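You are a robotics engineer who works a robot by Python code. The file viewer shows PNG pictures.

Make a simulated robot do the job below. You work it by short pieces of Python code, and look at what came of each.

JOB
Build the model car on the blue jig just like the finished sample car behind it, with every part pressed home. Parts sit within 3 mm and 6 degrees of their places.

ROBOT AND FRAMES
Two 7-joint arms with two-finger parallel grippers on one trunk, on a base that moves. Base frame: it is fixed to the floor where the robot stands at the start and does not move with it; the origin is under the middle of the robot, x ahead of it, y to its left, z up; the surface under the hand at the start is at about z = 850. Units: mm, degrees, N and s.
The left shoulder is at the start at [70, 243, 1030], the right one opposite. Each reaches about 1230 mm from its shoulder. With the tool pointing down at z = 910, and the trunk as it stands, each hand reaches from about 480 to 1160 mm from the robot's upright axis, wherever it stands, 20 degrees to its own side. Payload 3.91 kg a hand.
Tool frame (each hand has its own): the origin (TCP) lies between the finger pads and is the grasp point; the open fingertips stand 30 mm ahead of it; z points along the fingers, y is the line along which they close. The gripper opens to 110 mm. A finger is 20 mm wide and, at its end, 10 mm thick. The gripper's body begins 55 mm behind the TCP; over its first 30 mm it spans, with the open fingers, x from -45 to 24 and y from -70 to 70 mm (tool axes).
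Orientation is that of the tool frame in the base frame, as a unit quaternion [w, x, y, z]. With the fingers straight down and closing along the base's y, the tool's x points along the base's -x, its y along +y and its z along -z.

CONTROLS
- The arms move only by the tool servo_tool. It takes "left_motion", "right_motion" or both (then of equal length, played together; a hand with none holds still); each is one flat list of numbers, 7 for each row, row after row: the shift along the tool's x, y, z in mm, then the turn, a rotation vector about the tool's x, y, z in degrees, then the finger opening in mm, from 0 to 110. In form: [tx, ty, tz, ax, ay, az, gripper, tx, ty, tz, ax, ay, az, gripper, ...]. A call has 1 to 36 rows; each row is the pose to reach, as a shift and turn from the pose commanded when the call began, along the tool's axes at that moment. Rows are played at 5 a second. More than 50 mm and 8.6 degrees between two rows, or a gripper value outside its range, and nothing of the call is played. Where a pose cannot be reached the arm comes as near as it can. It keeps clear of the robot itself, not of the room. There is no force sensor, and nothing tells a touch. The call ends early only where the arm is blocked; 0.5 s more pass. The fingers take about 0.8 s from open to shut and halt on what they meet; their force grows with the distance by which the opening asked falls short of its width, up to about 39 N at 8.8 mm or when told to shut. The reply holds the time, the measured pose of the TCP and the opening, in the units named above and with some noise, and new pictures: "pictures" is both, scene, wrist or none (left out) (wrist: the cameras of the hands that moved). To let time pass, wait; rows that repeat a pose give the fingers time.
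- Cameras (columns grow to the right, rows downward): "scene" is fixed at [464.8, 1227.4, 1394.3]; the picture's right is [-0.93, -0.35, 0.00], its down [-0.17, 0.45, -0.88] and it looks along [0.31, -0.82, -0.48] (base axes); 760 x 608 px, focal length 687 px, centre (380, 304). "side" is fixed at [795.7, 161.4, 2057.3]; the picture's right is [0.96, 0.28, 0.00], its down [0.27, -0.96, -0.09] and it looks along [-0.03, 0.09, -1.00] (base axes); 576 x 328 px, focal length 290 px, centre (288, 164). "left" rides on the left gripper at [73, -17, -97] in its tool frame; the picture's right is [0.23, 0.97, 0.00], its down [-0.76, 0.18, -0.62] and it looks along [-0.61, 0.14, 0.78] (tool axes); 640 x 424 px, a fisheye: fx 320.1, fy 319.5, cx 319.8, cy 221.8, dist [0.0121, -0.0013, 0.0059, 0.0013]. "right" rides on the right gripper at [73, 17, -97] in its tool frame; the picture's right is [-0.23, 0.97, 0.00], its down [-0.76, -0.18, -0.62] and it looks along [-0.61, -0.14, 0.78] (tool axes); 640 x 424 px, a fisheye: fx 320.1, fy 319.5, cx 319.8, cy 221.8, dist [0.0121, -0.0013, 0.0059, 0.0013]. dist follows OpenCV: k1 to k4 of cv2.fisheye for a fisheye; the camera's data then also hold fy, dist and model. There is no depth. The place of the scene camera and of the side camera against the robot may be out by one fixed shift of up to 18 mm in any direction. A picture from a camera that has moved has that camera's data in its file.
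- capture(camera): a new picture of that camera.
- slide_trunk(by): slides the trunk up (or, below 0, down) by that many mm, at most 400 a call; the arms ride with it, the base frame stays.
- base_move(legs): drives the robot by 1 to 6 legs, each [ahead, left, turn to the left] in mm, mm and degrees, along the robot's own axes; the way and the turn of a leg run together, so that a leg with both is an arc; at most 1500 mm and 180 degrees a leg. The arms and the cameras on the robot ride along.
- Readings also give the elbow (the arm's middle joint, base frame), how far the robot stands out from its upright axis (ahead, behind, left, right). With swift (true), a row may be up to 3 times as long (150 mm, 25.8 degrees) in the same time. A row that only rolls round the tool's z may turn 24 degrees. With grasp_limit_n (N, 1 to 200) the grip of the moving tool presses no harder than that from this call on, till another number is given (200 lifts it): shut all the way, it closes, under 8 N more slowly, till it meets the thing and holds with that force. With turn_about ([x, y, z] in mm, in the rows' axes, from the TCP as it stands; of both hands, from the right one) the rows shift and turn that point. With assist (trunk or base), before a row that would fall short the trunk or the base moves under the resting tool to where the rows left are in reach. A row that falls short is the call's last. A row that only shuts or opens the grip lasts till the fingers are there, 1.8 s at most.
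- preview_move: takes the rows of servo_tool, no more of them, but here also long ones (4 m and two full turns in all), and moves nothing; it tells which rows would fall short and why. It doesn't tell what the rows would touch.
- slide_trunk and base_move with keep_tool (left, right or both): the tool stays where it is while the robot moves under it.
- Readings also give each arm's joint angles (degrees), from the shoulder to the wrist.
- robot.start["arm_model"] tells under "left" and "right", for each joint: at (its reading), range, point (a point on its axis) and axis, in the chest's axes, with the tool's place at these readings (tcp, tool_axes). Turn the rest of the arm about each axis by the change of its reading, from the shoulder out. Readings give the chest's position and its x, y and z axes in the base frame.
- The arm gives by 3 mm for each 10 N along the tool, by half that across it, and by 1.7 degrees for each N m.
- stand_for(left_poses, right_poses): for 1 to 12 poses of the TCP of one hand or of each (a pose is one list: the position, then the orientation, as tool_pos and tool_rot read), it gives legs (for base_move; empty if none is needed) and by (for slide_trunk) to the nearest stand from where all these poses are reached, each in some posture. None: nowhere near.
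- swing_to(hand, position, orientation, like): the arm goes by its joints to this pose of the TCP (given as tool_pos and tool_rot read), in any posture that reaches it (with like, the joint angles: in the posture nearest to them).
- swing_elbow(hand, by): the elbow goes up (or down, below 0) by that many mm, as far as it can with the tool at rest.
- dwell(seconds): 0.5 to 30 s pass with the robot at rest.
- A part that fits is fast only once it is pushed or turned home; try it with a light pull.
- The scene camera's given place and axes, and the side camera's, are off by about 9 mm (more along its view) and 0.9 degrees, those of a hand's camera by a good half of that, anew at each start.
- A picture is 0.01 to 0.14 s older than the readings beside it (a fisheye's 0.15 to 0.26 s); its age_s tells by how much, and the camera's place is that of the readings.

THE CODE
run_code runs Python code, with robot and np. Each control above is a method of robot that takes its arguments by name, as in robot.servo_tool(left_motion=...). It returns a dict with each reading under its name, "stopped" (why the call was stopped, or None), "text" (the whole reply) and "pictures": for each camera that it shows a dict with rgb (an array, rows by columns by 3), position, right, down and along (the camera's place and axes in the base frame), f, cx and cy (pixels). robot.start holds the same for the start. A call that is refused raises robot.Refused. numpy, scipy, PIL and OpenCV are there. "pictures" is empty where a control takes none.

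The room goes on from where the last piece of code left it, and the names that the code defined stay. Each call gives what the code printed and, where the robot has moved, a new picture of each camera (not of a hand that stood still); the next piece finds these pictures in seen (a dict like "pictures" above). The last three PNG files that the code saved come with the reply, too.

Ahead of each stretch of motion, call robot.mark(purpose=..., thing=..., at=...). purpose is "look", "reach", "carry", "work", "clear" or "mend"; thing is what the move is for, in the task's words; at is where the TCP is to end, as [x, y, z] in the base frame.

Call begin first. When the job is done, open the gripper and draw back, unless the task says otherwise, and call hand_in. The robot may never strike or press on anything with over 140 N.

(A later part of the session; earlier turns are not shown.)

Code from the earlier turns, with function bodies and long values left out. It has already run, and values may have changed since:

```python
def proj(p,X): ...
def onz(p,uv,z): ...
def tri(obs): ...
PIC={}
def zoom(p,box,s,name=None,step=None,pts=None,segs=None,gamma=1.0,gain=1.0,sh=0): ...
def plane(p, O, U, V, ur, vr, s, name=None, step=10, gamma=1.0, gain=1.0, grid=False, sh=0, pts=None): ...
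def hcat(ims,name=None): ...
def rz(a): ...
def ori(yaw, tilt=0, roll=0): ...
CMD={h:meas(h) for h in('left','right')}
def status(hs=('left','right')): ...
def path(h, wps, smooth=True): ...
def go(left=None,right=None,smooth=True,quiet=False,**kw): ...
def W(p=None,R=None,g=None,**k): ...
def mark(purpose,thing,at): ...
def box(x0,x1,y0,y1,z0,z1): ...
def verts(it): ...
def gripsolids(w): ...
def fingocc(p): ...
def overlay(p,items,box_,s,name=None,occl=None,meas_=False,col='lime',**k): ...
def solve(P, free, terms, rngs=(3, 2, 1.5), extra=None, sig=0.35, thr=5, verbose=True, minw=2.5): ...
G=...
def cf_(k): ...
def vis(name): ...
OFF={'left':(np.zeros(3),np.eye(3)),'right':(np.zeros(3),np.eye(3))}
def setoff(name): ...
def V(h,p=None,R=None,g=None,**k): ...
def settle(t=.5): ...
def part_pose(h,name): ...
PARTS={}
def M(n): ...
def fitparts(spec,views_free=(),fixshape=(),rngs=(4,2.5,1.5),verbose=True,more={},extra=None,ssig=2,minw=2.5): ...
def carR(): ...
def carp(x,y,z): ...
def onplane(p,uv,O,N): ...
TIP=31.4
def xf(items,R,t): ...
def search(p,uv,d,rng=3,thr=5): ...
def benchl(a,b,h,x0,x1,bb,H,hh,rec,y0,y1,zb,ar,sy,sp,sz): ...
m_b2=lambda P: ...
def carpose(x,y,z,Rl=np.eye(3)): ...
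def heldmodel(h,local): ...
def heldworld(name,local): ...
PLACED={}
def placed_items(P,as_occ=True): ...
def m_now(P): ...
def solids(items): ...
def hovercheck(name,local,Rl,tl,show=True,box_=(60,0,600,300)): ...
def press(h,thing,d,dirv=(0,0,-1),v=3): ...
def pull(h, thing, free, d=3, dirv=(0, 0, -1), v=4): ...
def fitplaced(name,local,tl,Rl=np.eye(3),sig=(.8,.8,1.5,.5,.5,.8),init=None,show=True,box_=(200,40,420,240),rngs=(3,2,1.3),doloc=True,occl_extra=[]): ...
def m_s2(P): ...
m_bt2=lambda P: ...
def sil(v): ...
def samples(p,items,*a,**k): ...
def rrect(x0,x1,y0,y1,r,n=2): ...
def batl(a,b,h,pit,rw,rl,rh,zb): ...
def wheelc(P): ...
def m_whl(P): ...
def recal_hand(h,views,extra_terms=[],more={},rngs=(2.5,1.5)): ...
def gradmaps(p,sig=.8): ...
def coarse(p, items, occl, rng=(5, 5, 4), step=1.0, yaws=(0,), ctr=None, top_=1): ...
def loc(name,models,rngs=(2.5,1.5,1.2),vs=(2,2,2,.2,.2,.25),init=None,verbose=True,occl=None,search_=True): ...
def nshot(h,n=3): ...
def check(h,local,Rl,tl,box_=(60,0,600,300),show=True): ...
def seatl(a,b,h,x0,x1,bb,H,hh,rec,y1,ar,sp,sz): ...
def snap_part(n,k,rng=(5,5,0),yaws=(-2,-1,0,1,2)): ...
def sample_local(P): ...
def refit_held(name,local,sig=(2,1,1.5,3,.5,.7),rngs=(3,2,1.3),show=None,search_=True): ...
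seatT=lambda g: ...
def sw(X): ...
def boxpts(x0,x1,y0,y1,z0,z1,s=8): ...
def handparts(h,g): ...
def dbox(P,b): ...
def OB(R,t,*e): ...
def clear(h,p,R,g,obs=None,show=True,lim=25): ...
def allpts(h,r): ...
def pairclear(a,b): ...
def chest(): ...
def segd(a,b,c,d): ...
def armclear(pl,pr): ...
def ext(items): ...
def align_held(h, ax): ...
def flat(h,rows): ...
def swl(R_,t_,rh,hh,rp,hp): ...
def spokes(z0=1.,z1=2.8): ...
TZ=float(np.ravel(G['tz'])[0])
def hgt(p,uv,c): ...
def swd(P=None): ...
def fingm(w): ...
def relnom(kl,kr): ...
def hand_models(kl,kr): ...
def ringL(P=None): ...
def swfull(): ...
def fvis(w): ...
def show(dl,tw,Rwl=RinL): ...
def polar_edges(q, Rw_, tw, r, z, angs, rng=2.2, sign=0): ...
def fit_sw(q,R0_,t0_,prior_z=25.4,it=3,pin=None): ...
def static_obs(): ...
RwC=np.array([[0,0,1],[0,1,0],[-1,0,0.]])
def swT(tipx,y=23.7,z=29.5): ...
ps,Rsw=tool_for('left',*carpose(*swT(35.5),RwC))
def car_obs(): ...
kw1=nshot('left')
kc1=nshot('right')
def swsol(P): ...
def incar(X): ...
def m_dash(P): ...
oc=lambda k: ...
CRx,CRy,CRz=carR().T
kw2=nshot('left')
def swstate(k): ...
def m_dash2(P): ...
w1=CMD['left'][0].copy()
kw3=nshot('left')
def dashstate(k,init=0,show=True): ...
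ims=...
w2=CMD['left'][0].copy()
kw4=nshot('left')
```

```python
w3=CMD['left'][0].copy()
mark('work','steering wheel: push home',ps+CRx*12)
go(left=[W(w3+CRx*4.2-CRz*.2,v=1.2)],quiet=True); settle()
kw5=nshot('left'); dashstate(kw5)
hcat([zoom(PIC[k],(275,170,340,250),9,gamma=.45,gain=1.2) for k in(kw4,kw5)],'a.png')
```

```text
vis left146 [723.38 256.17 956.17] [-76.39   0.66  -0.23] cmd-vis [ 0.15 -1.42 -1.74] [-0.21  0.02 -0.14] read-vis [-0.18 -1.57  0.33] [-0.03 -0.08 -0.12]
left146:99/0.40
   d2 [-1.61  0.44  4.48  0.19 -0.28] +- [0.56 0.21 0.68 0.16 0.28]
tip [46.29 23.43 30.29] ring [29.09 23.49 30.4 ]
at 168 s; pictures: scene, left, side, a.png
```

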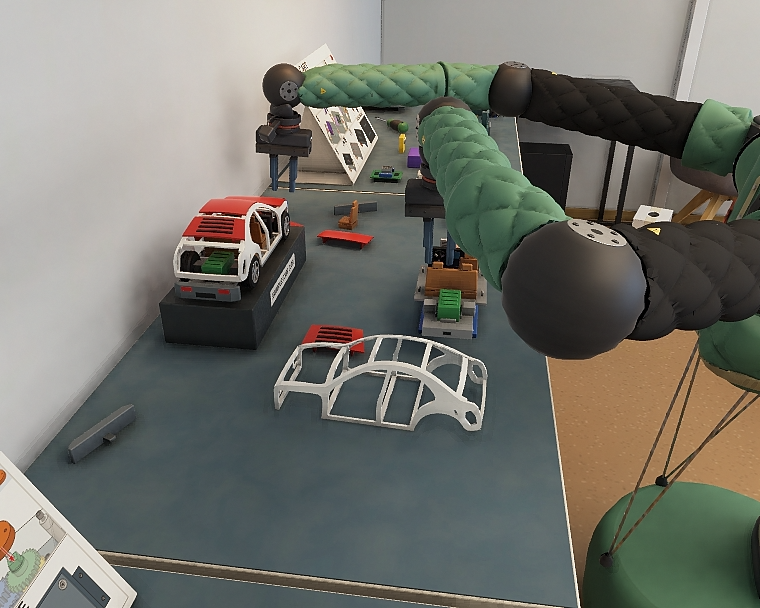

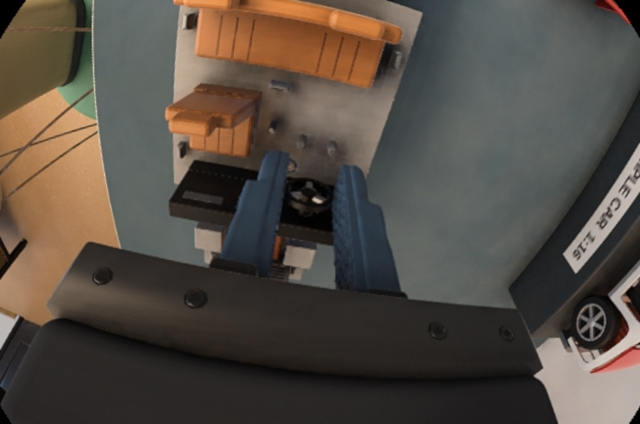

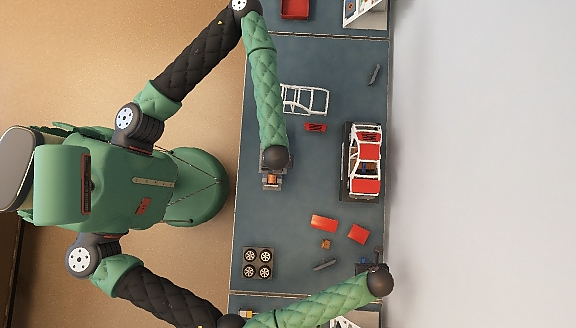

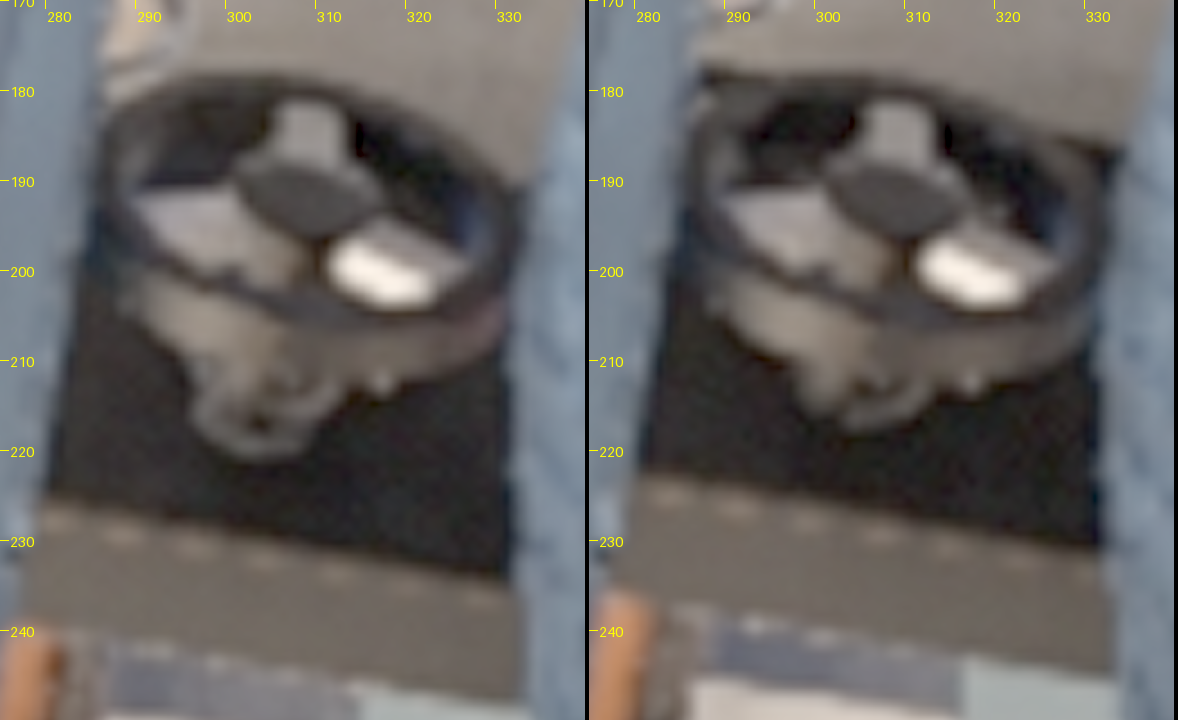

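```python
def car_obs2():
    o=car_obs(); R=carR(); t=G['car'][:3]
    o.update({'eng':OB(R,t,65,99.5,-12,12,0,29.5),'engb':OB(R,t,65,99.5,-17,17,0,9),'gri':OB(R,t,105,112,-26.5,26.5,0,28.5),'blkF+':OB(R,t,80,98.5,20,38,0,14),'blkF-':OB(R,t,80,98.5,-38,-20,0,14),'plate':OB(R,t,-145,127,-36,36,-15,0),'plate2':OB(R,t,-61,61,-56,56,-4,0)}); return o
Lnow=(vis(kw5)[0],vis(kw5)[1],22.5)
for tl in(-55,-60,-65):
    Rb=ori(-76.2,tl); pb=carp(52.5,24.5,33)-Rb@[10,0,TIP]
    print(tl,pairclear([Lnow],[(pb,Rb,0)]),clear('right',pb,Rb,0,obs={**car_obs2(),**static_obs()},show=False,lim=12))
Rb=ori(-76.2,-62); pb=carp(52.5,24.5,33)-Rb@[10,0,TIP]
OFF['right']=(np.array([1.,0.5,-2.]),np.eye(3))
Rp_=[W(CMD['right'][0]+[-15,0,45],v=25),W([950,60,1010],ori(-76,-30),0,v=42),W(pb+CRx*75+CRz*45,Rb,v=40),V('right',pb+CRx*22+CRz*10,Rb,v=25),V('right',pb+CRx*8+CRz*2,Rb,v=10)]
b=path('right',Rp_); print(pairclear([Lnow],b)); print([ (clear('right',x[0],x[1],x[2],obs={**car_obs2(),**static_obs()},show=False,lim=60)+[(99,)])[0][0] for x in b])
print(robot.preview_move(right_motion=flat('right',b+[(pb+OFF['right'][0]-CRx*6,Rb,0)]))['text'])
```

```text
-55 [15] [(1.7, 'fing', 'dash'), (2.5, 'fing', 'eng'), (7.7, 'fing', 'engb'), (11.3, 'fing', 'blkF+')]
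-60 [19] [(-0.5, 'fing', 'eng'), (1.7, 'fing', 'dash'), (7.1, 'fing', 'engb'), (9.2, 'fing', 'gri'), (10.2, 'fing', 'blkF+')]
-65 [19] [(-3.0, 'fing', 'eng'), (1.7, 'fing', 'dash'), (5.6, 'fing', 'gri'), (7.1, 'fing', 'engb'), (8.8, 'fing', 'blkF+')]
[333, 326, 309, 278, 248, 220, 195, 172, 153, 130, 108, 88, 71, 62, 56, 40, 31, 27]
[19.9, 27.2, 46.5, 99, 99, 99, 99, 99, 99, 99, 99, 99, 41.2, 20.7, 5.9, 3.6, 0.6, -1.7]
every row is in reach
at 168 s; pictures: scene, side
```

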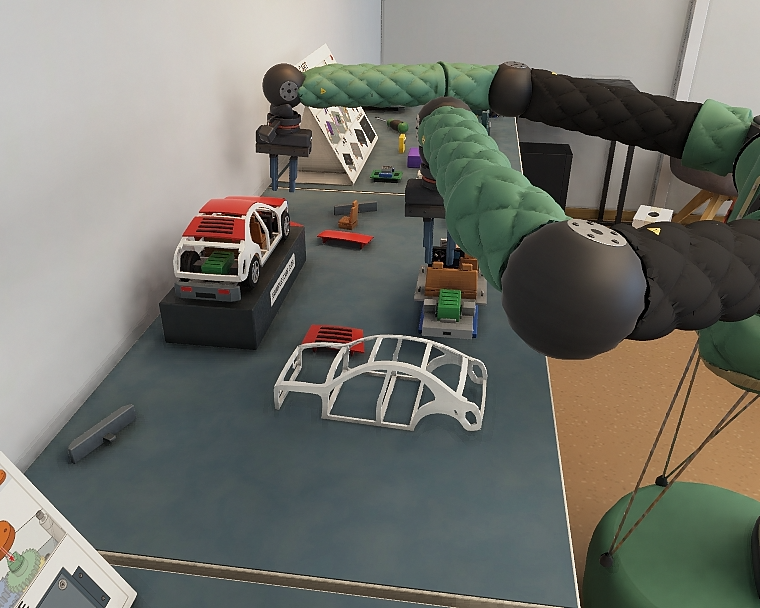

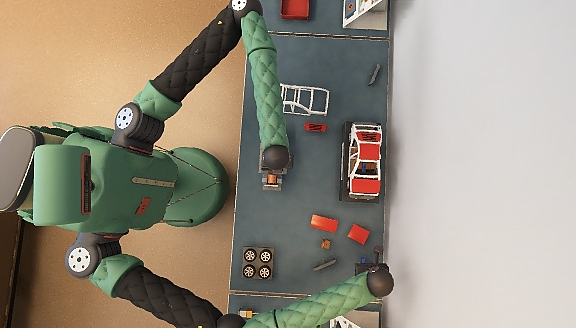

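```python
Rb=ori(-76.2,-57); pb=carp(52.5,27.5,35)-Rb@[10,0,TIP]
Rp_=[W(CMD['right'][0]+[-15,0,45],v=25),W([950,60,1010],ori(-76,-30),0,v=42),W(pb+CRx*65+CRz*55+CRy*8,Rb,v=40),V('right',pb+CRx*20+CRz*18,Rb,v=25),V('right',pb+CRx*7+CRz*5,Rb,v=10)]
b=path('right',Rp_); print(pairclear([Lnow],b)); cl=[ (clear('right',x[0]-OFF['right'][0],x[1],x[2],obs={**car_obs2(),**static_obs()},show=False,lim=60)+[(99,)])[0][0] for x in b]; print(cl)
print(pairclear([Lnow],[(pb,Rb,0)]),clear('right',pb,Rb,0,obs={**car_obs2(),**static_obs()},show=False,lim=12))
if min(cl)>4:
    mark('reach','dashboard (steady it for the steering wheel)',pb)
    go(right=Rp_); settle(); kb1=nshot('right'); kw6=nshot('left')
    Lsol=[verts(i) for i in xf(gripsolids(22.5)+[box(-45,24,-70,70,-85,-55)],Lnow[1],Lnow[0])]
    loc(kb1,[m_now],occl=Lsol,vs=(2,2,2,.15,.15,.2))
    t,R=vis(kb1); print('edge',incar(t+R@[10,0,TIP]))
    overlay(PIC[kb1],m_now(G),(100,0,540,300),3.3,'a.png',gamma=.7,occl=fingocc(PIC[kb1])+Lsol)
```

```text
[333, 326, 309, 278, 248, 220, 195, 172, 150, 125, 100, 77, 56, 49, 48, 35, 29, 26]
[20.9, 28.2, 47.2, 99, 99, 99, 99, 99, 99, 99, 99, 99, 48.4, 31.8, 16.9, 6.7, 5.5, 5.5]
[19] [(1.7, 'fing', 'dash'), (3.3, 'fing', 'eng'), (9.4, 'fing', 'engb')]
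right [744.4 190.4 949.1] [-76.3  -57.     0.05] w 0.2 | err [-0.05 -0.63  2.13] [ 0.   -0.03 -0.14] | q [ 82.  27. -77. 113. -72.  48. -26.]
right147:163/0.25
   v_right147 [-0.08  0.56  1.2   0.1   0.18  0.34] +- [0.17 0.16 0.25 0.13 0.12 0.08]
vis right147 [744.47 189.79 948.81] [-76.11 -57.18  -0.25] cmd-vis [-0.01  1.24 -1.84] [-0.15 -0.17 -0.3 ] read-vis [-0.07  0.61  0.39] [-0.15 -0.2  -0.44]
edge [60.43 28.12 39.94]
at 172 s; pictures: scene, right, side, a.png
```

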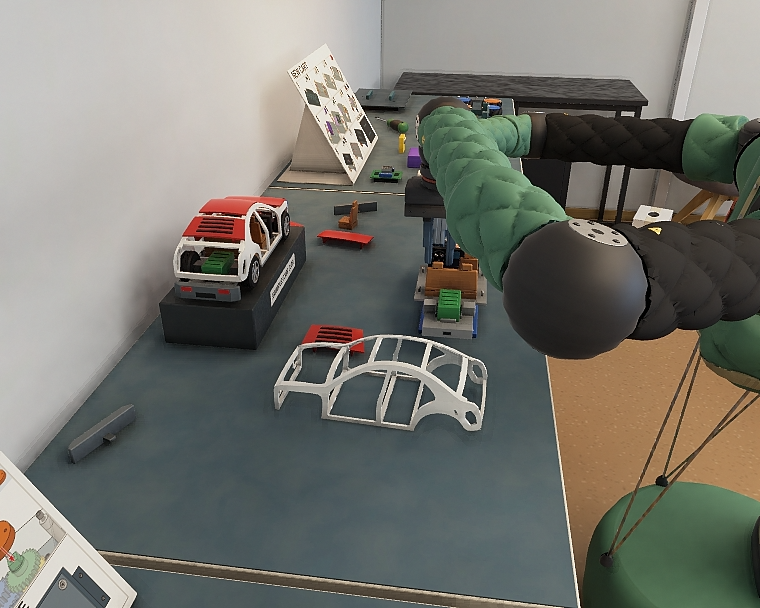

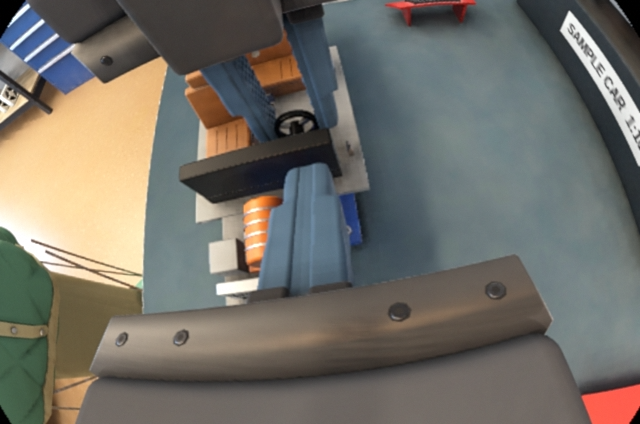

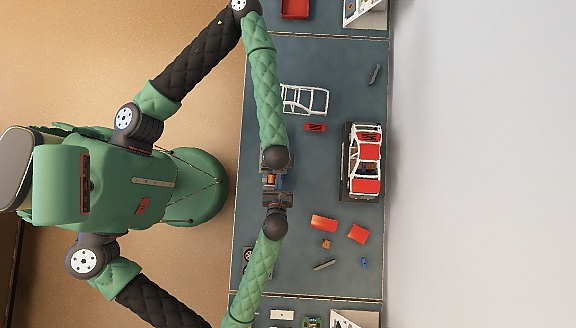

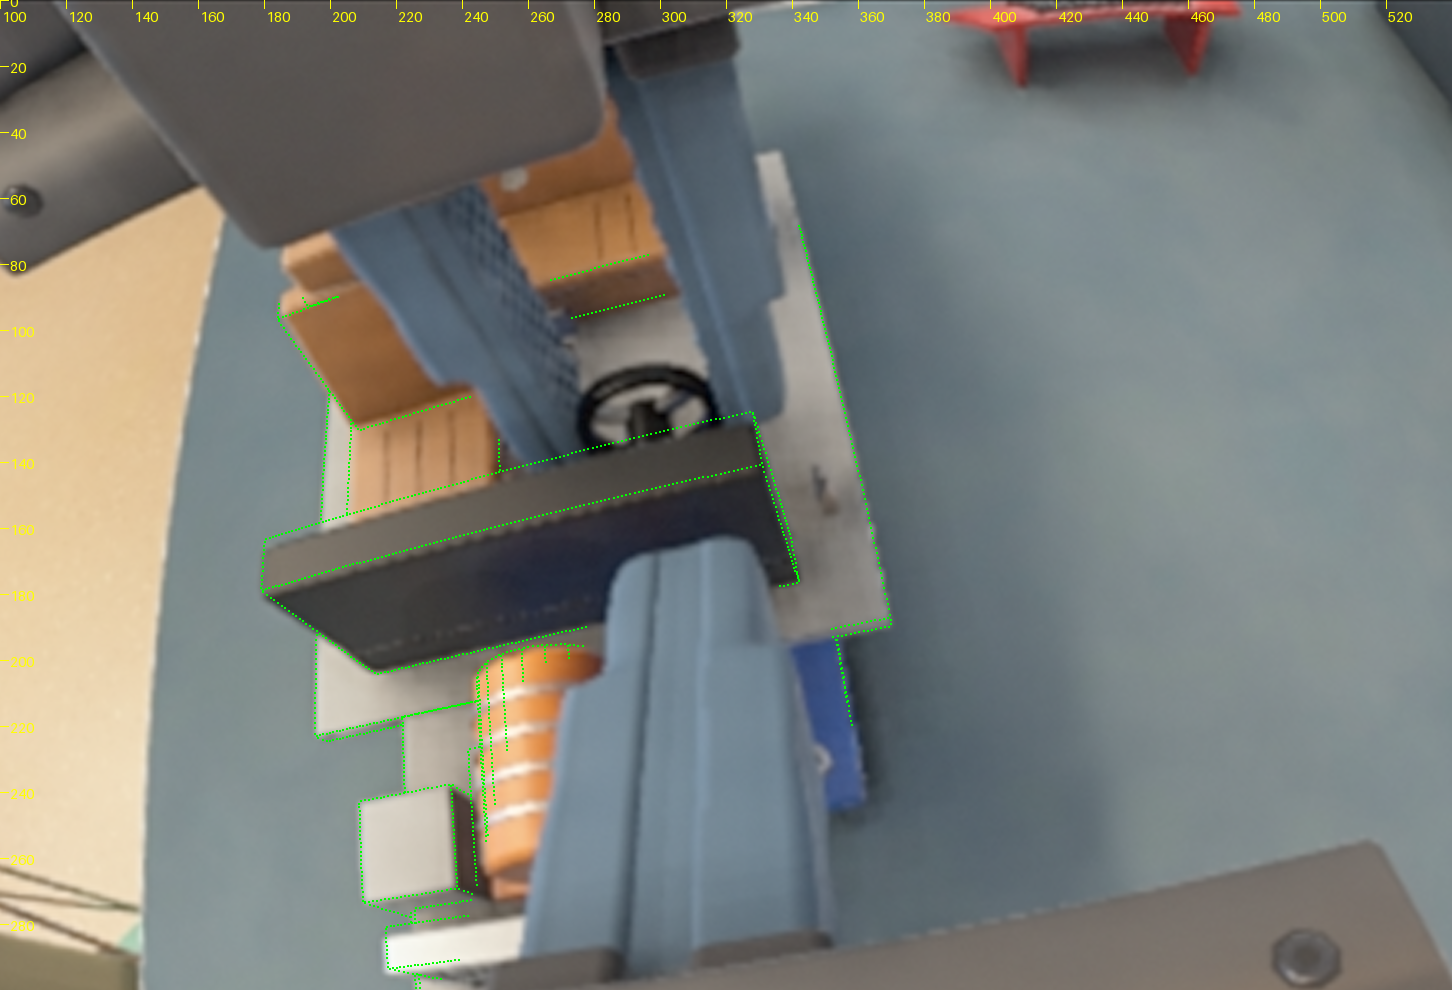

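```python
r0=CMD['right'][0].copy(); l0=CMD['left'][0].copy()
mark('work','steering wheel: press home against the steadied dashboard',ps+CRx*12)
go(right=[W(r0-CRx*6.5-CRz*5.2-CRy*.6,v=4),W(r0-CRx*10.6-CRz*5.2-CRy*.6,v=1.5)],quiet=True); settle()
kw7=nshot('left'); kb2=nshot('right'); dashstate(kw7)
loc(kb2,[m_now],occl=Lsol,vs=(2,2,2,.15,.15,.2),verbose=False); t,R=vis(kb2); print('edge',incar(t+R@[10,0,TIP]))
hcat([zoom(PIC[k],(275,170,340,250),9,gamma=.45,gain=1.2) for k in(kw5,kw7)],'a.png')
```

```text
vis left149 [723.63 256.27 956.35] [-76.46   0.66  -0.17] cmd-vis [-0.11 -1.52 -1.92] [-0.23  0.07 -0.07] read-vis [-0.03 -1.47  0.25] [-0.14  0.05 -0.06]
left149:98/0.43
   d2 [-1.73  0.43  4.03 -0.02 -0.3 ] +- [0.55 0.22 0.67 0.15 0.28]
tip [46.25 23.7  30.47] ring [29.05 23.77 30.58]
vis right150 [740.85 198.5  942.37] [-76.45 -57.21  -0.7 ] cmd-vis [ 0.49  2.67 -0.6 ] [-0.12 -0.42 -0.34] read-vis [-1.95  0.7   1.53] [-0.11 -0.44 -0.47]
edge [51.1  26.63 33.52]
at 174 s; pictures: scene, right, side, a.png
```

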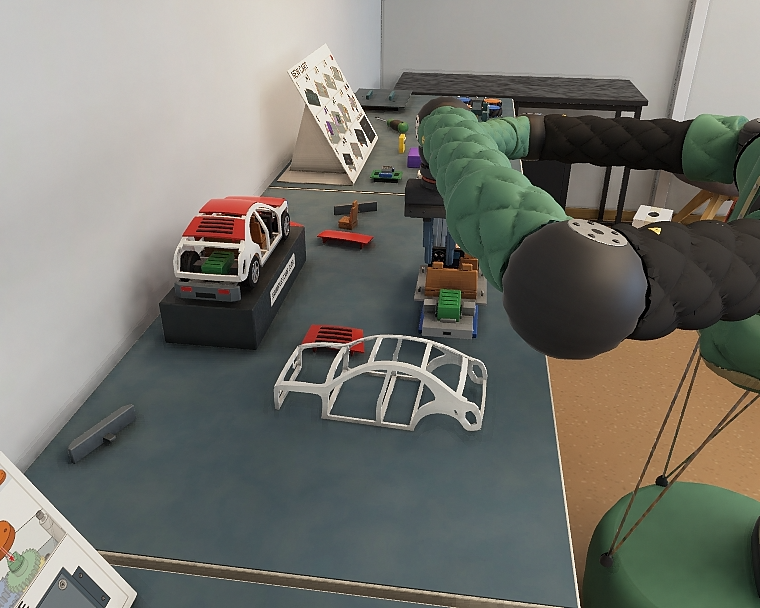

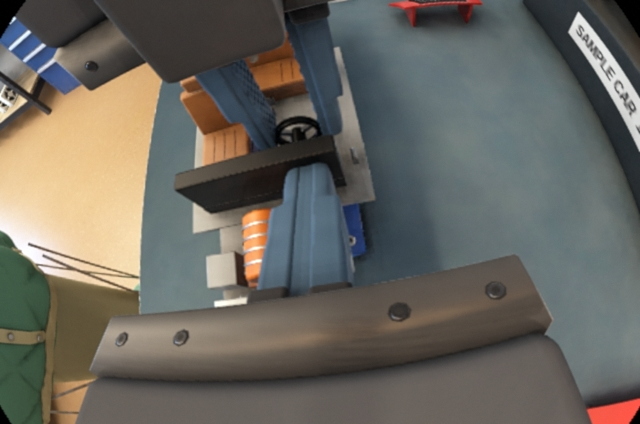

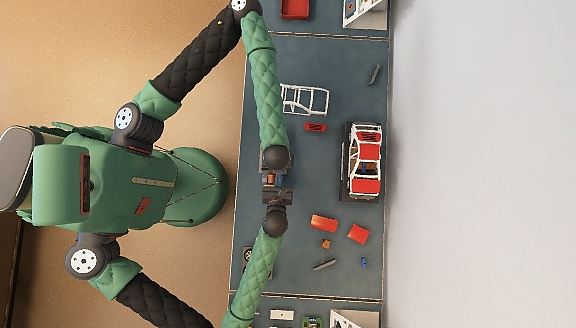

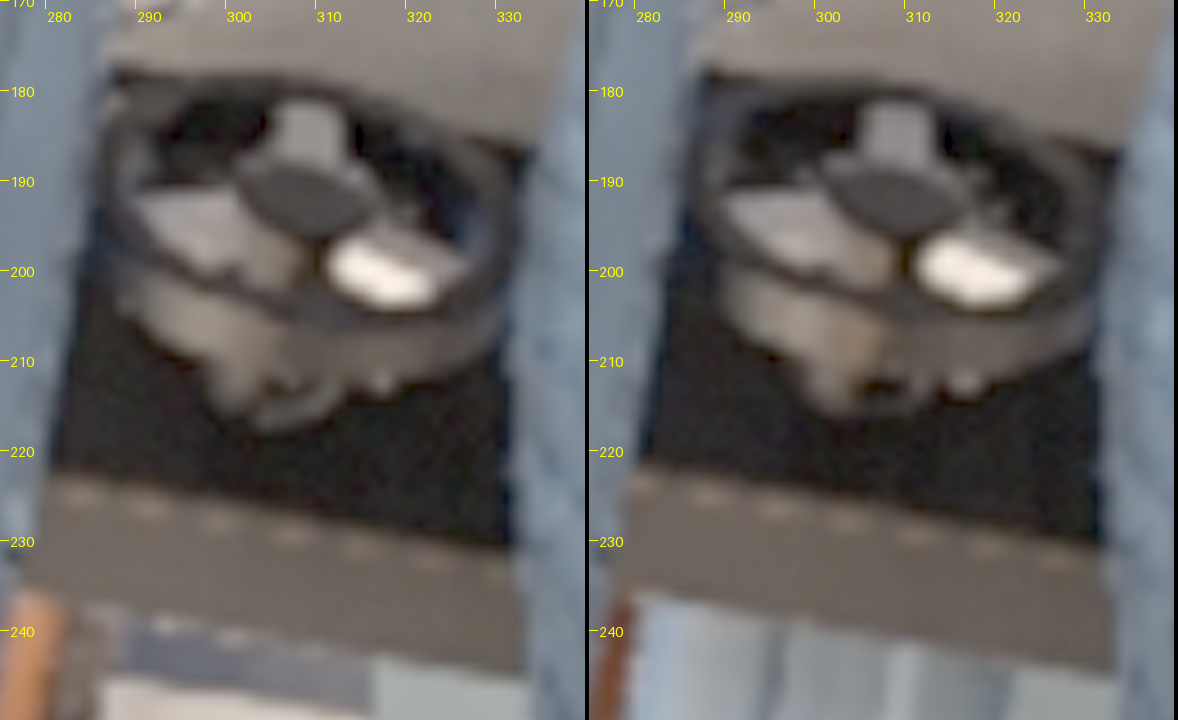

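```python
r1=CMD['right'][0].copy()
mark('work','steering wheel: press home against the steadied dashboard',ps+CRx*12)
go(left=[W(l0+CRx*1.6,n=4)],right=[W(r1-CRx*4.8,n=4)],quiet=True); settle()
kw8=nshot('left'); kb3=nshot('right'); dashstate(kw8)
loc(kb3,[m_now],occl=Lsol,vs=(2,2,2,.15,.15,.2),verbose=False); t,R=vis(kb3); print('edge',incar(t+R@[10,0,TIP]))
hcat([zoom(PIC[k],(275,170,340,250),9,gamma=.45,gain=1.2) for k in(kw7,kw8)],'a.png')
```

```text
vis left151 [724.3  256.6  956.14] [-76.38   0.08  -0.31] cmd-vis [-0.39 -3.4  -1.71] [-0.76 -0.2  -0.15] read-vis [-0.1   0.2  -0.04] [-0.12 -0.07 -0.13]
left151:97/0.53
   d2 [-1.27  1.02  1.56  0.7  -0.32] +- [0.59 0.22 0.72 0.16 0.29]
tip [45.82 24.39 30.02] ring [28.62 24.45 30.31]
vis right152 [740.65 200.42 942.14] [-76.7  -56.94  -0.75] cmd-vis [-0.45  5.42 -0.37] [ 0.16 -0.38 -0.13] read-vis [-0.65  0.48  0.56] [-0.16 -0.48 -0.18]
edge [49.23 27.   33.14]
at 176 s; pictures: scene, side, a.png
```

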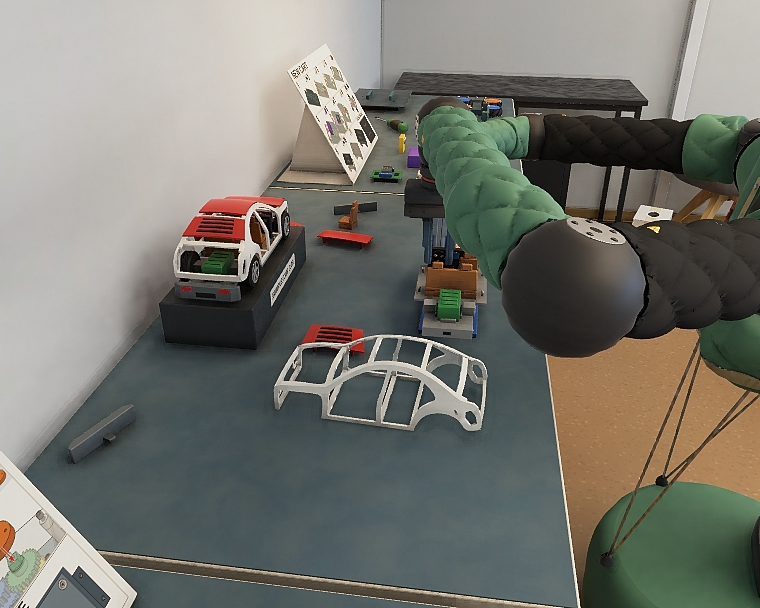

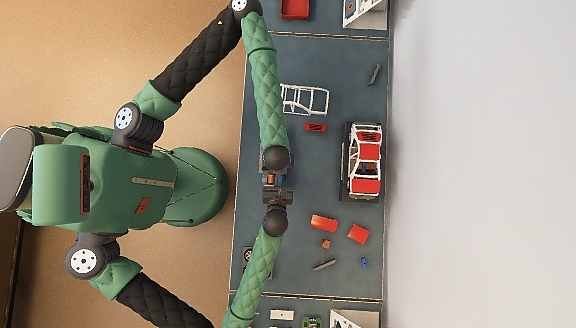

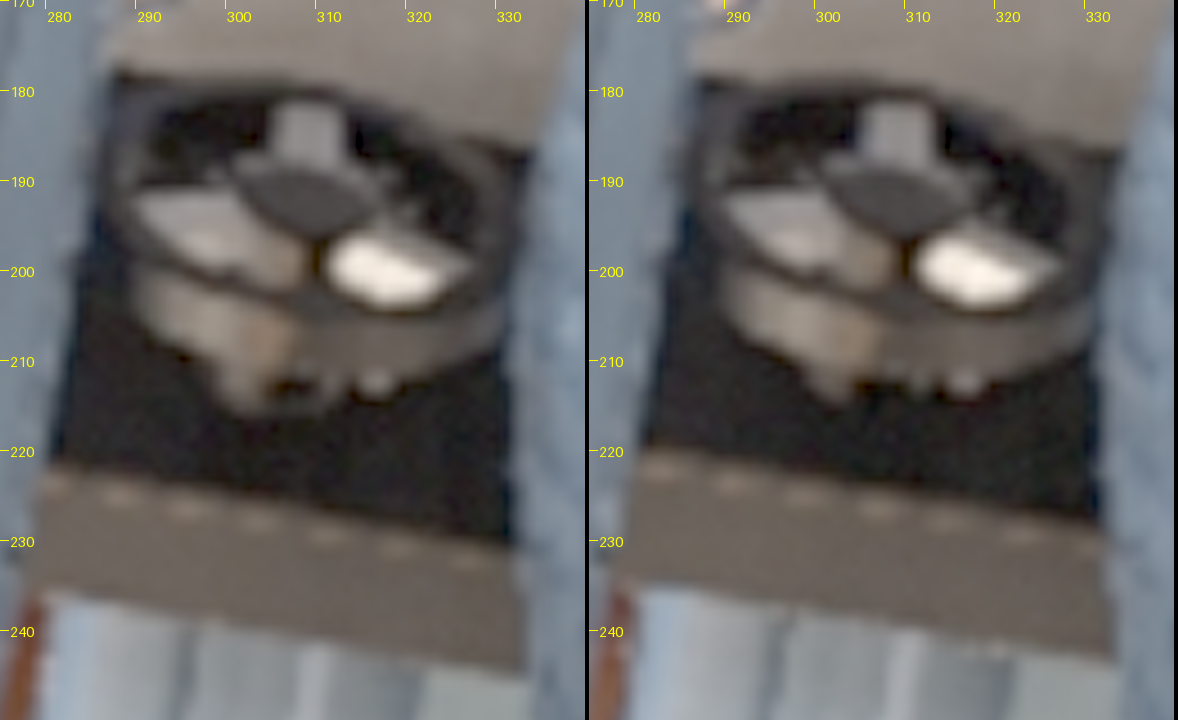

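```python
mark('work','steering wheel: press home against the steadied dashboard',ps+CRx*12)
go(left=[W(l0+CRx*3.8-CRy*.5,n=3)],right=[W(r1-CRx*8.0,n=3)],quiet=True); settle()
kw9=nshot('left'); dashstate(kw9)
hcat([zoom(PIC[k],(275,170,340,250),9,gamma=.45,gain=1.2) for k in(kw8,kw9)],'a.png')
```

```text
vis left153 [724.01 256.47 956.5 ] [-76.26  -0.29  -0.18] cmd-vis [-0.06 -5.53 -2.07] [-1.16 -0.15 -0.27] read-vis [-0.01  0.23 -0.1 ] [-0.03  0.03  0.07]
left153:96/0.55
   d2 [-1.29  0.88  1.48  0.33 -0.31] +- [0.62 0.23 0.76 0.15 0.28]
tip [45.72 24.19 30.23] ring [28.52 24.21 30.63]
at 177 s; pictures: scene, side, a.png
```

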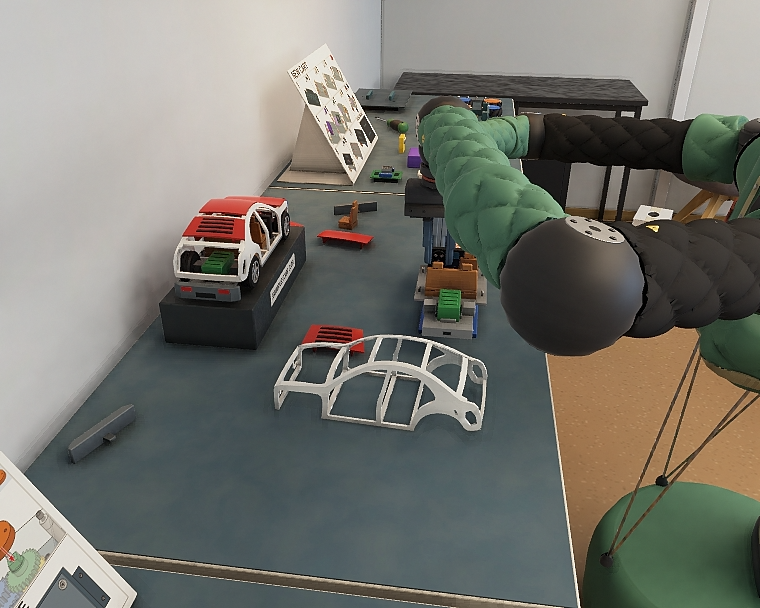

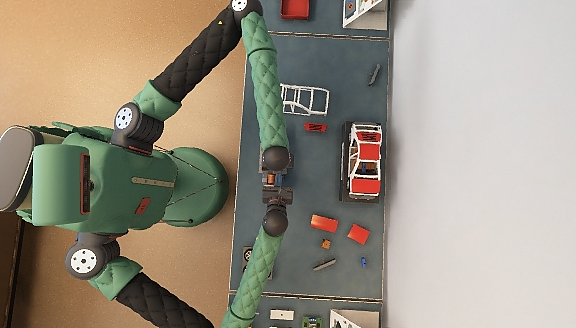

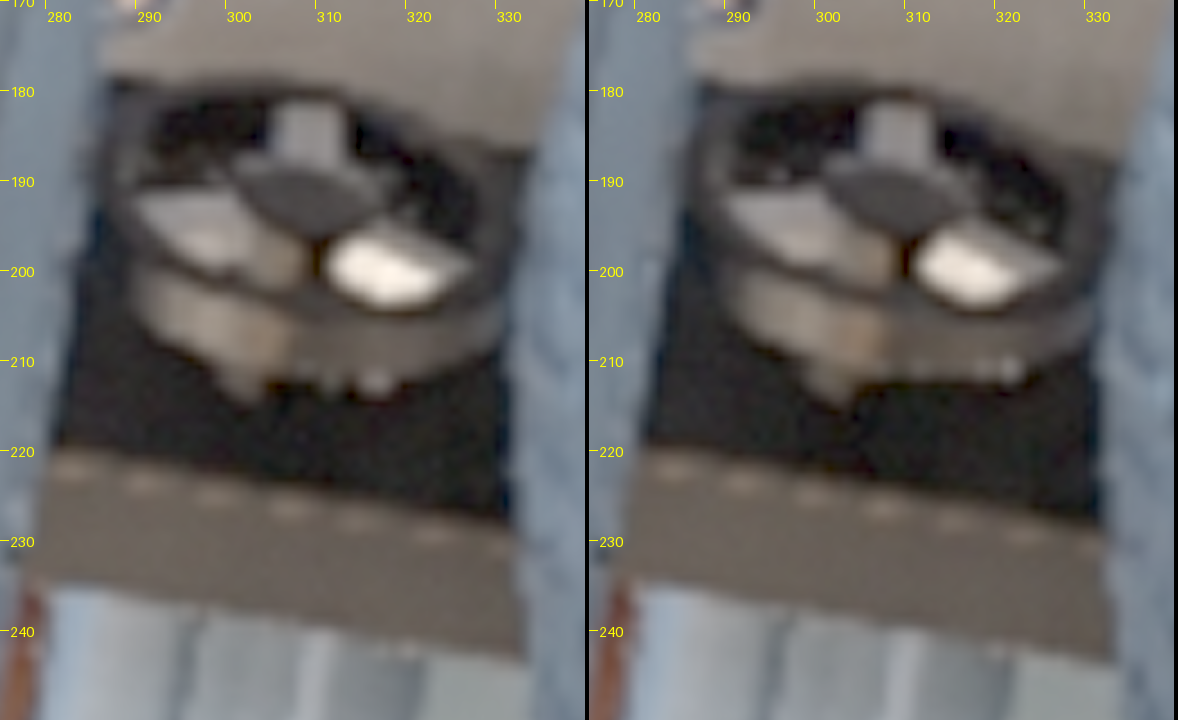

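```python
mark('work','steering wheel: light pull',ps+CRx*8)
go(left=[W(l0-CRx*.5,n=3),W(l0-CRx*2.6,n=3)],right=[W(r1-CRx*.8,n=3),W(r1+CRx*1.5,n=1)],quiet=True); settle()
kw10=nshot('left'); dashstate(kw10,init=0)
hcat([zoom(PIC[k],(275,170,340,250),9,gamma=.45,gain=1.2) for k in(kw9,kw10)],'a.png')
```

```text
vis left154 [723.95 257.75 956.06] [-76.5    0.78  -0.31] cmd-vis [-1.04 -0.47 -1.63] [-0.08 -0.03 -0.03] read-vis [-0.05 -0.05 -0.36] [-0.08  0.01 -0.1 ]
left154:91/0.52
   d2 [-0.68  0.7  -0.41  0.53 -0.23] +- [0.61 0.23 0.74 0.16 0.29]
tip [44.94 24.28 30.23] ring [27.75 24.37 30.31]
at 179 s; pictures: scene, side, a.png
```

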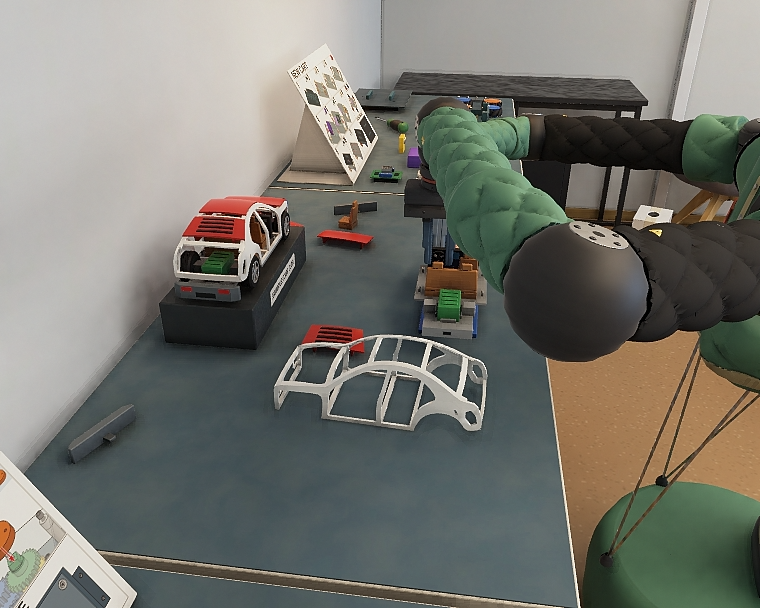

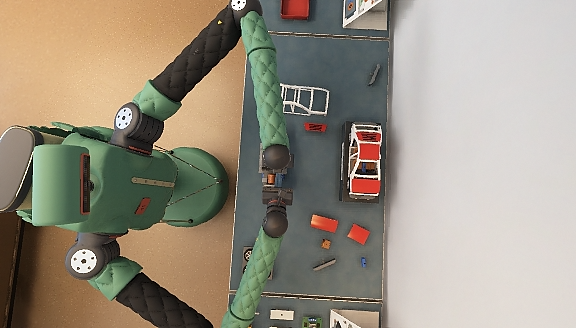

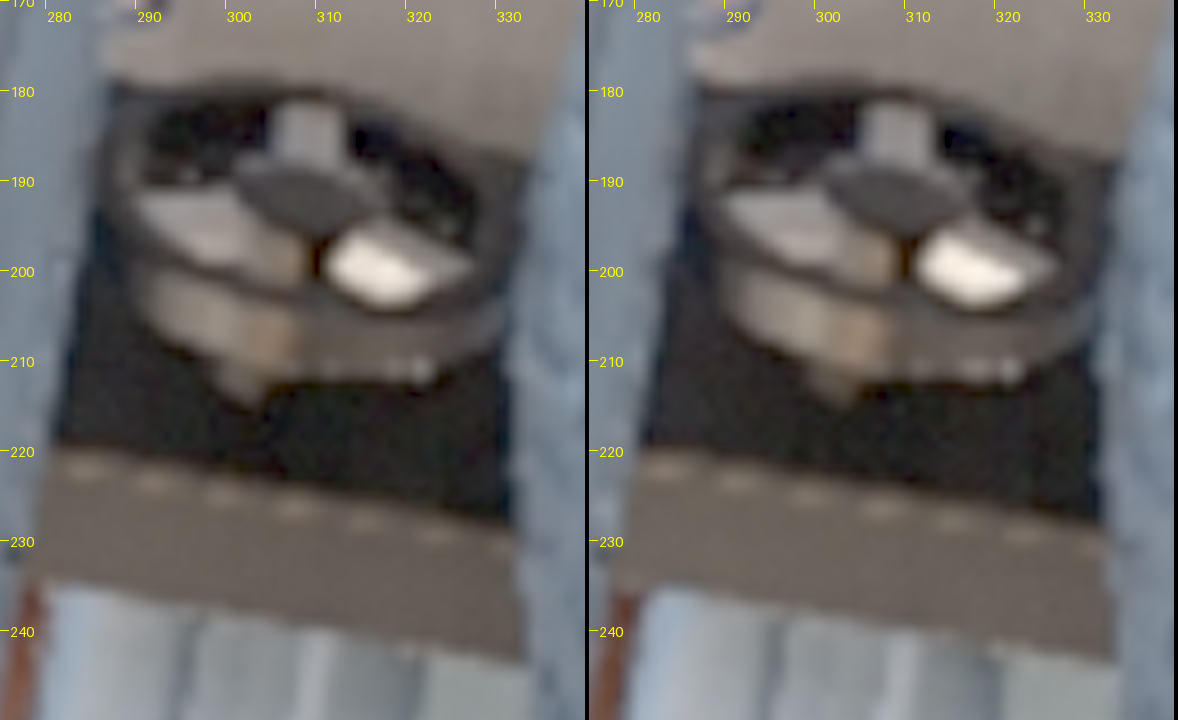

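```python
PLACED['sw']=(swsol,RwC,(28.9,23.7,29.5))
X=np.array([[725,540,895.]]); L=[]
for k,p in PIC.items():
    uv=proj(p,X)[0]; H_,W_=p['rgb'].shape[:2]; dist=np.linalg.norm(p['position']-X[0])
    if 15<uv[0]<W_-15 and 15<uv[1]<H_-15 and p['f']/dist>0.55: L.append(k); print(k,uv.round(),round(p['f']/dist,2),(p['position']-X[0]).round())
zoom(PIC['scene11'],(265,320,500,440),6.3,'a.png')
hcat([zoom(PIC[k],(0,0,640,424),1.2) for k in('left0','left1')],'b.png')
hcat([zoom(PIC[k],(0,0,640,424),1.2) for k in('leftA','leftB')],'c.png')
```

```text
scene0 [372. 369.] 0.76 [-277.  693.  510.]
left0 [229. 110.] 0.76 [-146.   88.  385.]
scene1 [372. 369.] 0.76 [-277.  693.  510.]
left2 [114. 205.] 0.97 [-192.  159.  215.]
scene4 [372. 369.] 0.76 [-277.  693.  510.]
left7 [536. 292.] 0.95 [ -99. -280.  162.]
scene5 [372. 369.] 0.76 [-277.  693.  510.]
left8 [543. 309.] 0.97 [-101. -281.  142.]
scene6 [372. 369.] 0.76 [-277.  693.  510.]
left9 [544. 317.] 0.97 [-100. -282.  135.]
scene7 [372. 369.] 0.76 [-277.  693.  510.]
left10 [544. 317.] 0.97 [-101. -282.  136.]
left14 [513. 300.] 1.01 [-113. -241.  169.]
scene8 [372. 369.] 0.76 [-277.  693.  510.]
left15 [519. 311.] 1.04 [-113. -241.  155.]
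left16 [519. 312.] 1.04 [-113. -240.  155.]
left17 [519. 310.] 1.04 [-113. -240.  157.]
left18 [519. 312.] 1.04 [-114. -240.  154.]
left19 [519. 310.] 1.04 [-114. -241.  156.]
left20 [517. 310.] 1.04 [-113. -240.  158.]
left21 [520. 315.] 1.05 [-113. -240.  151.]
scene9 [372. 369.] 0.76 [-277.  693.  510.]
left22 [519. 314.] 1.04 [-114. -240.  153.]
left23 [518. 311.] 1.04 [-114. -240.  156.]
left24 [519. 315.] 1.05 [-113. -240.  151.]
right10 [540. 234.] 1.18 [-138. -172.  159.]
scene10 [372. 369.] 0.76 [-277.  693.  510.]
right11 [539. 228.] 1.19 [-134. -170.  161.]
right101 [548. 240.] 1.23 [-133. -169.  145.]
right102 [548. 241.] 1.23 [-134. -170.  144.]
right103 [546. 239.] 1.22 [-134. -170.  148.]
right104 [547. 241.] 1.23 [-134. -170.  144.]
right105 [546. 239.] 1.23 [-134. -169.  147.]
right108 [547. 242.] 1.23 [-135. -170.  145.]
scene11 [372. 369.] 0.76 [-277.  693.  510.]
right128 [312. 391.] 0.66 [  -5. -455.  172.]
right130 [314. 403.] 0.67 [  -7. -453.  151.]
right131 [314. 404.] 0.67 [  -7. -454.  149.]
right135 [187.  73.] 0.59 [ 165. -481.  197.]
right137 [187.  73.] 0.59 [ 165. -481.  197.]
right140 [193.  70.] 0.57 [ 167. -496.  213.]
at 179 s; pictures: a.png, b.png, c.png
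```

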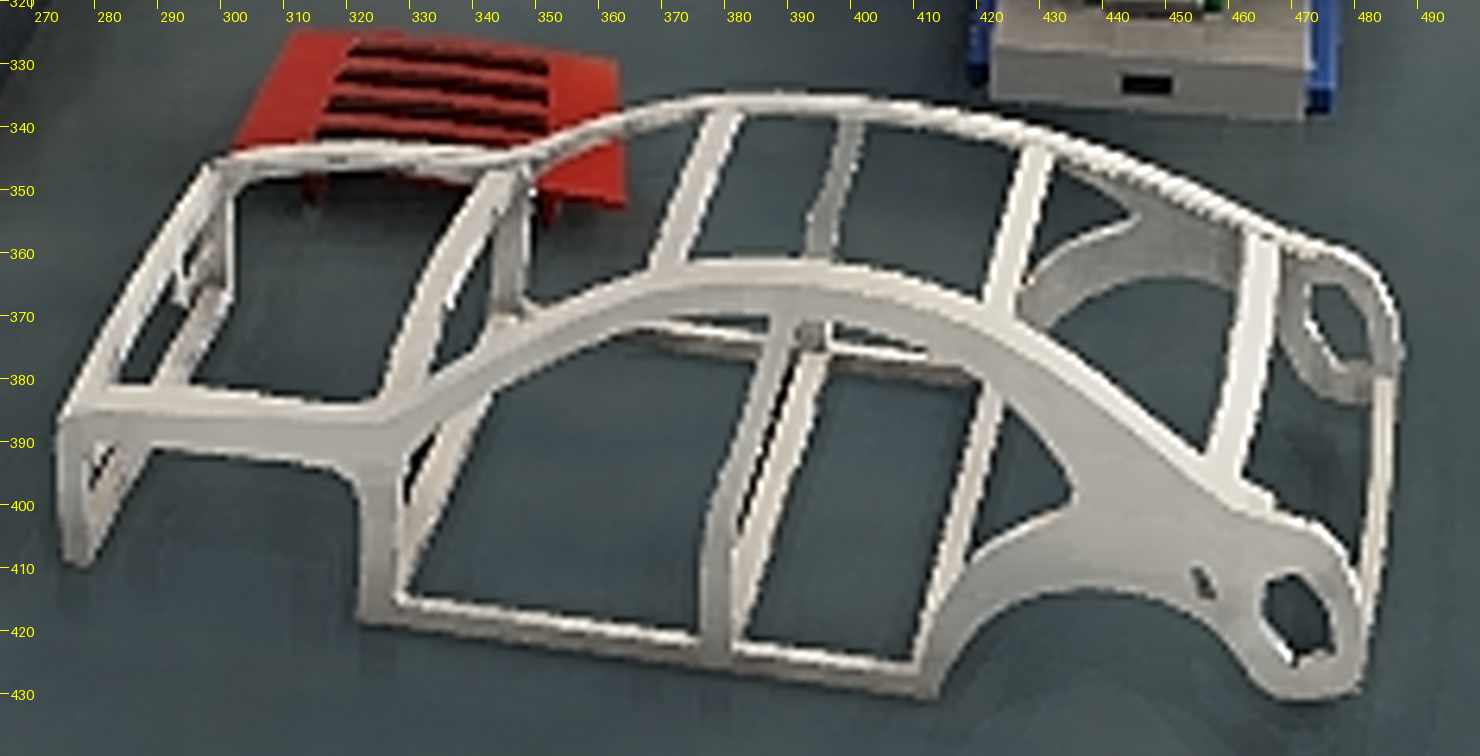

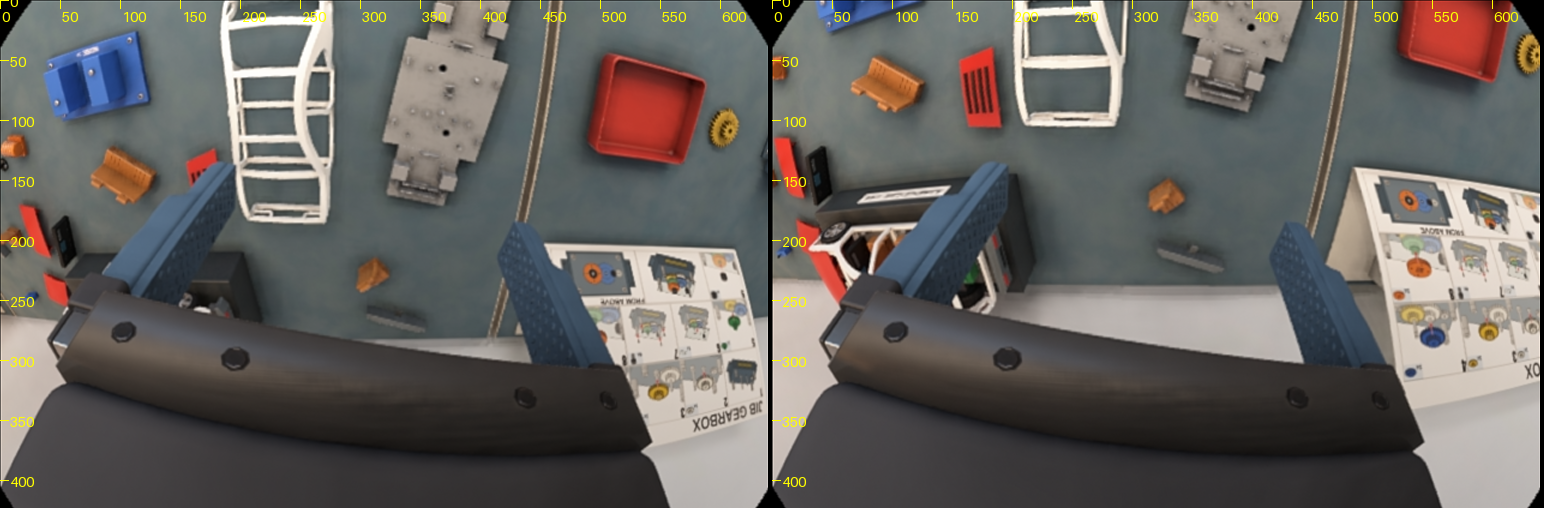

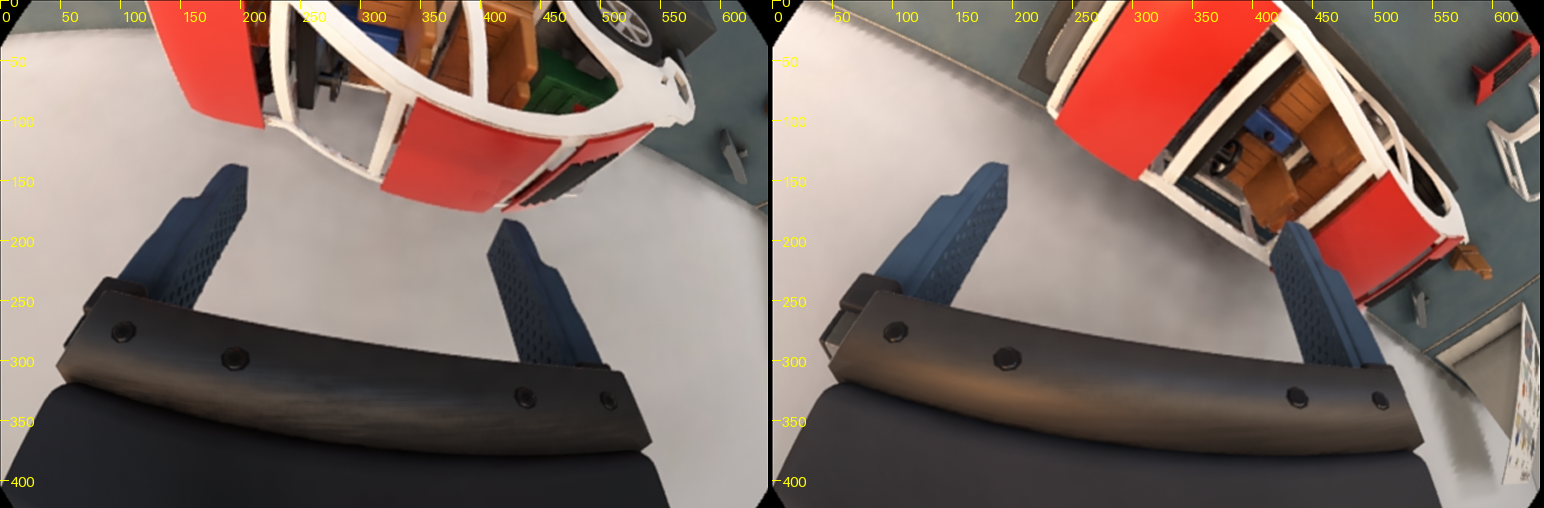

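```python
fh=tri([(PIC['scene11'],(375.3,350)),(PIC['left0'],(232,116))]); rh=tri([(PIC['scene11'],(426.7,356.5)),(PIC['left0'],(228,59))]); print(fh,rh)
print(onz(PIC['scene11'],(375.3,350),940),onz(PIC['scene11'],(426.7,356.5),937))
```

```text
(array([715.99, 554.01, 935.2 ]), [array([-0.3, -0.1]), array([ 0. , -0.3])]) (array([651.47, 540.95, 933.08]), [array([0.2, 0.1]), array([0. , 0.3])])
[[712.85 561.08 940.  ]] [[650.09 546.68 937.  ]]
at 179 s; pictures: none, as the robot has not moved
```

```python
CL=PARTS['con']['local']
loc(kc1,[M('seatB'),M('con')],vs=(2,2,2,.15,.15,.2))
fitparts({'con':[kc1,'right126','right1']},views_free=(kc1,),rngs=(3,2,1.3),minw=1.5); setoff(kc1); OFFc=OFF['right']
overlay(PIC[kc1],M('con')(G),(275,105,355,200),8,'b.png',gamma=.7)
for r_ in(4,-4):
    R=ori(G['con'][2]-180,0,r_)
    if R[0,2]>0: Rg_c=R
gc=np.r_[G['con'][:2],TZ+G['con_s'][2]-6.5]+rz(G['con'][2])@[5.2,0,0]-Rg_c[:,2]*TIP; print(gc)
mark('clear','steering wheel',ps+[0,0,60])
go(left=[W(l0-CRx*.7,n=1),W(g=32,n=2),W(n=1)],right=[W(r1+CRx*12+CRz*8,n=3)],quiet=True,smooth=False)
settle(); kw11=nshot('left'); zoom(PIC[kw11],(260,150,360,250),9,'a.png',gamma=.45,gain=1.2)
```

```text
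right142:119/0.35 right142:39/0.30
   v_right142 [ 0.97  3.24 -1.17  0.02 -0.02 -0.49] +- [0.19 0.26 0.37 0.14 0.14 0.08]
vis right142 [1154.61  -18.92  930.84] [-72.68   0.12   4.11] cmd-vis [ 0.33 -1.82 -3.1 ] [0.08 0.14 0.73] read-vis [-0.11 -3.88 -0.34] [0.04 0.11 0.43]
con:right142:48/0.27 con:right126:18/0.72 con:right1:23/0.40
   con [1160.16  -23.5   108.72] +- [0.4  0.44 0.49]
   con_s [16.7   6.19 19.05] +- [0.18 0.13 0.39]
   v_right142 [ 0.98  1.57 -0.72  0.03 -0.02  0.  ] +- [0.39 0.48 0.75 0.1  0.1  0.12]
vis right142 [1154.61  -20.6   931.29] [-72.19   0.11   4.11] cmd-vis [ 0.33 -0.14 -3.56] [0.07 0.14 0.23] read-vis [-0.11 -2.2  -0.79] [ 0.02  0.11 -0.06]
[1156.42  -19.28  893.26]
at 181 s; pictures: scene, right, left, side, b.png, a.png
```

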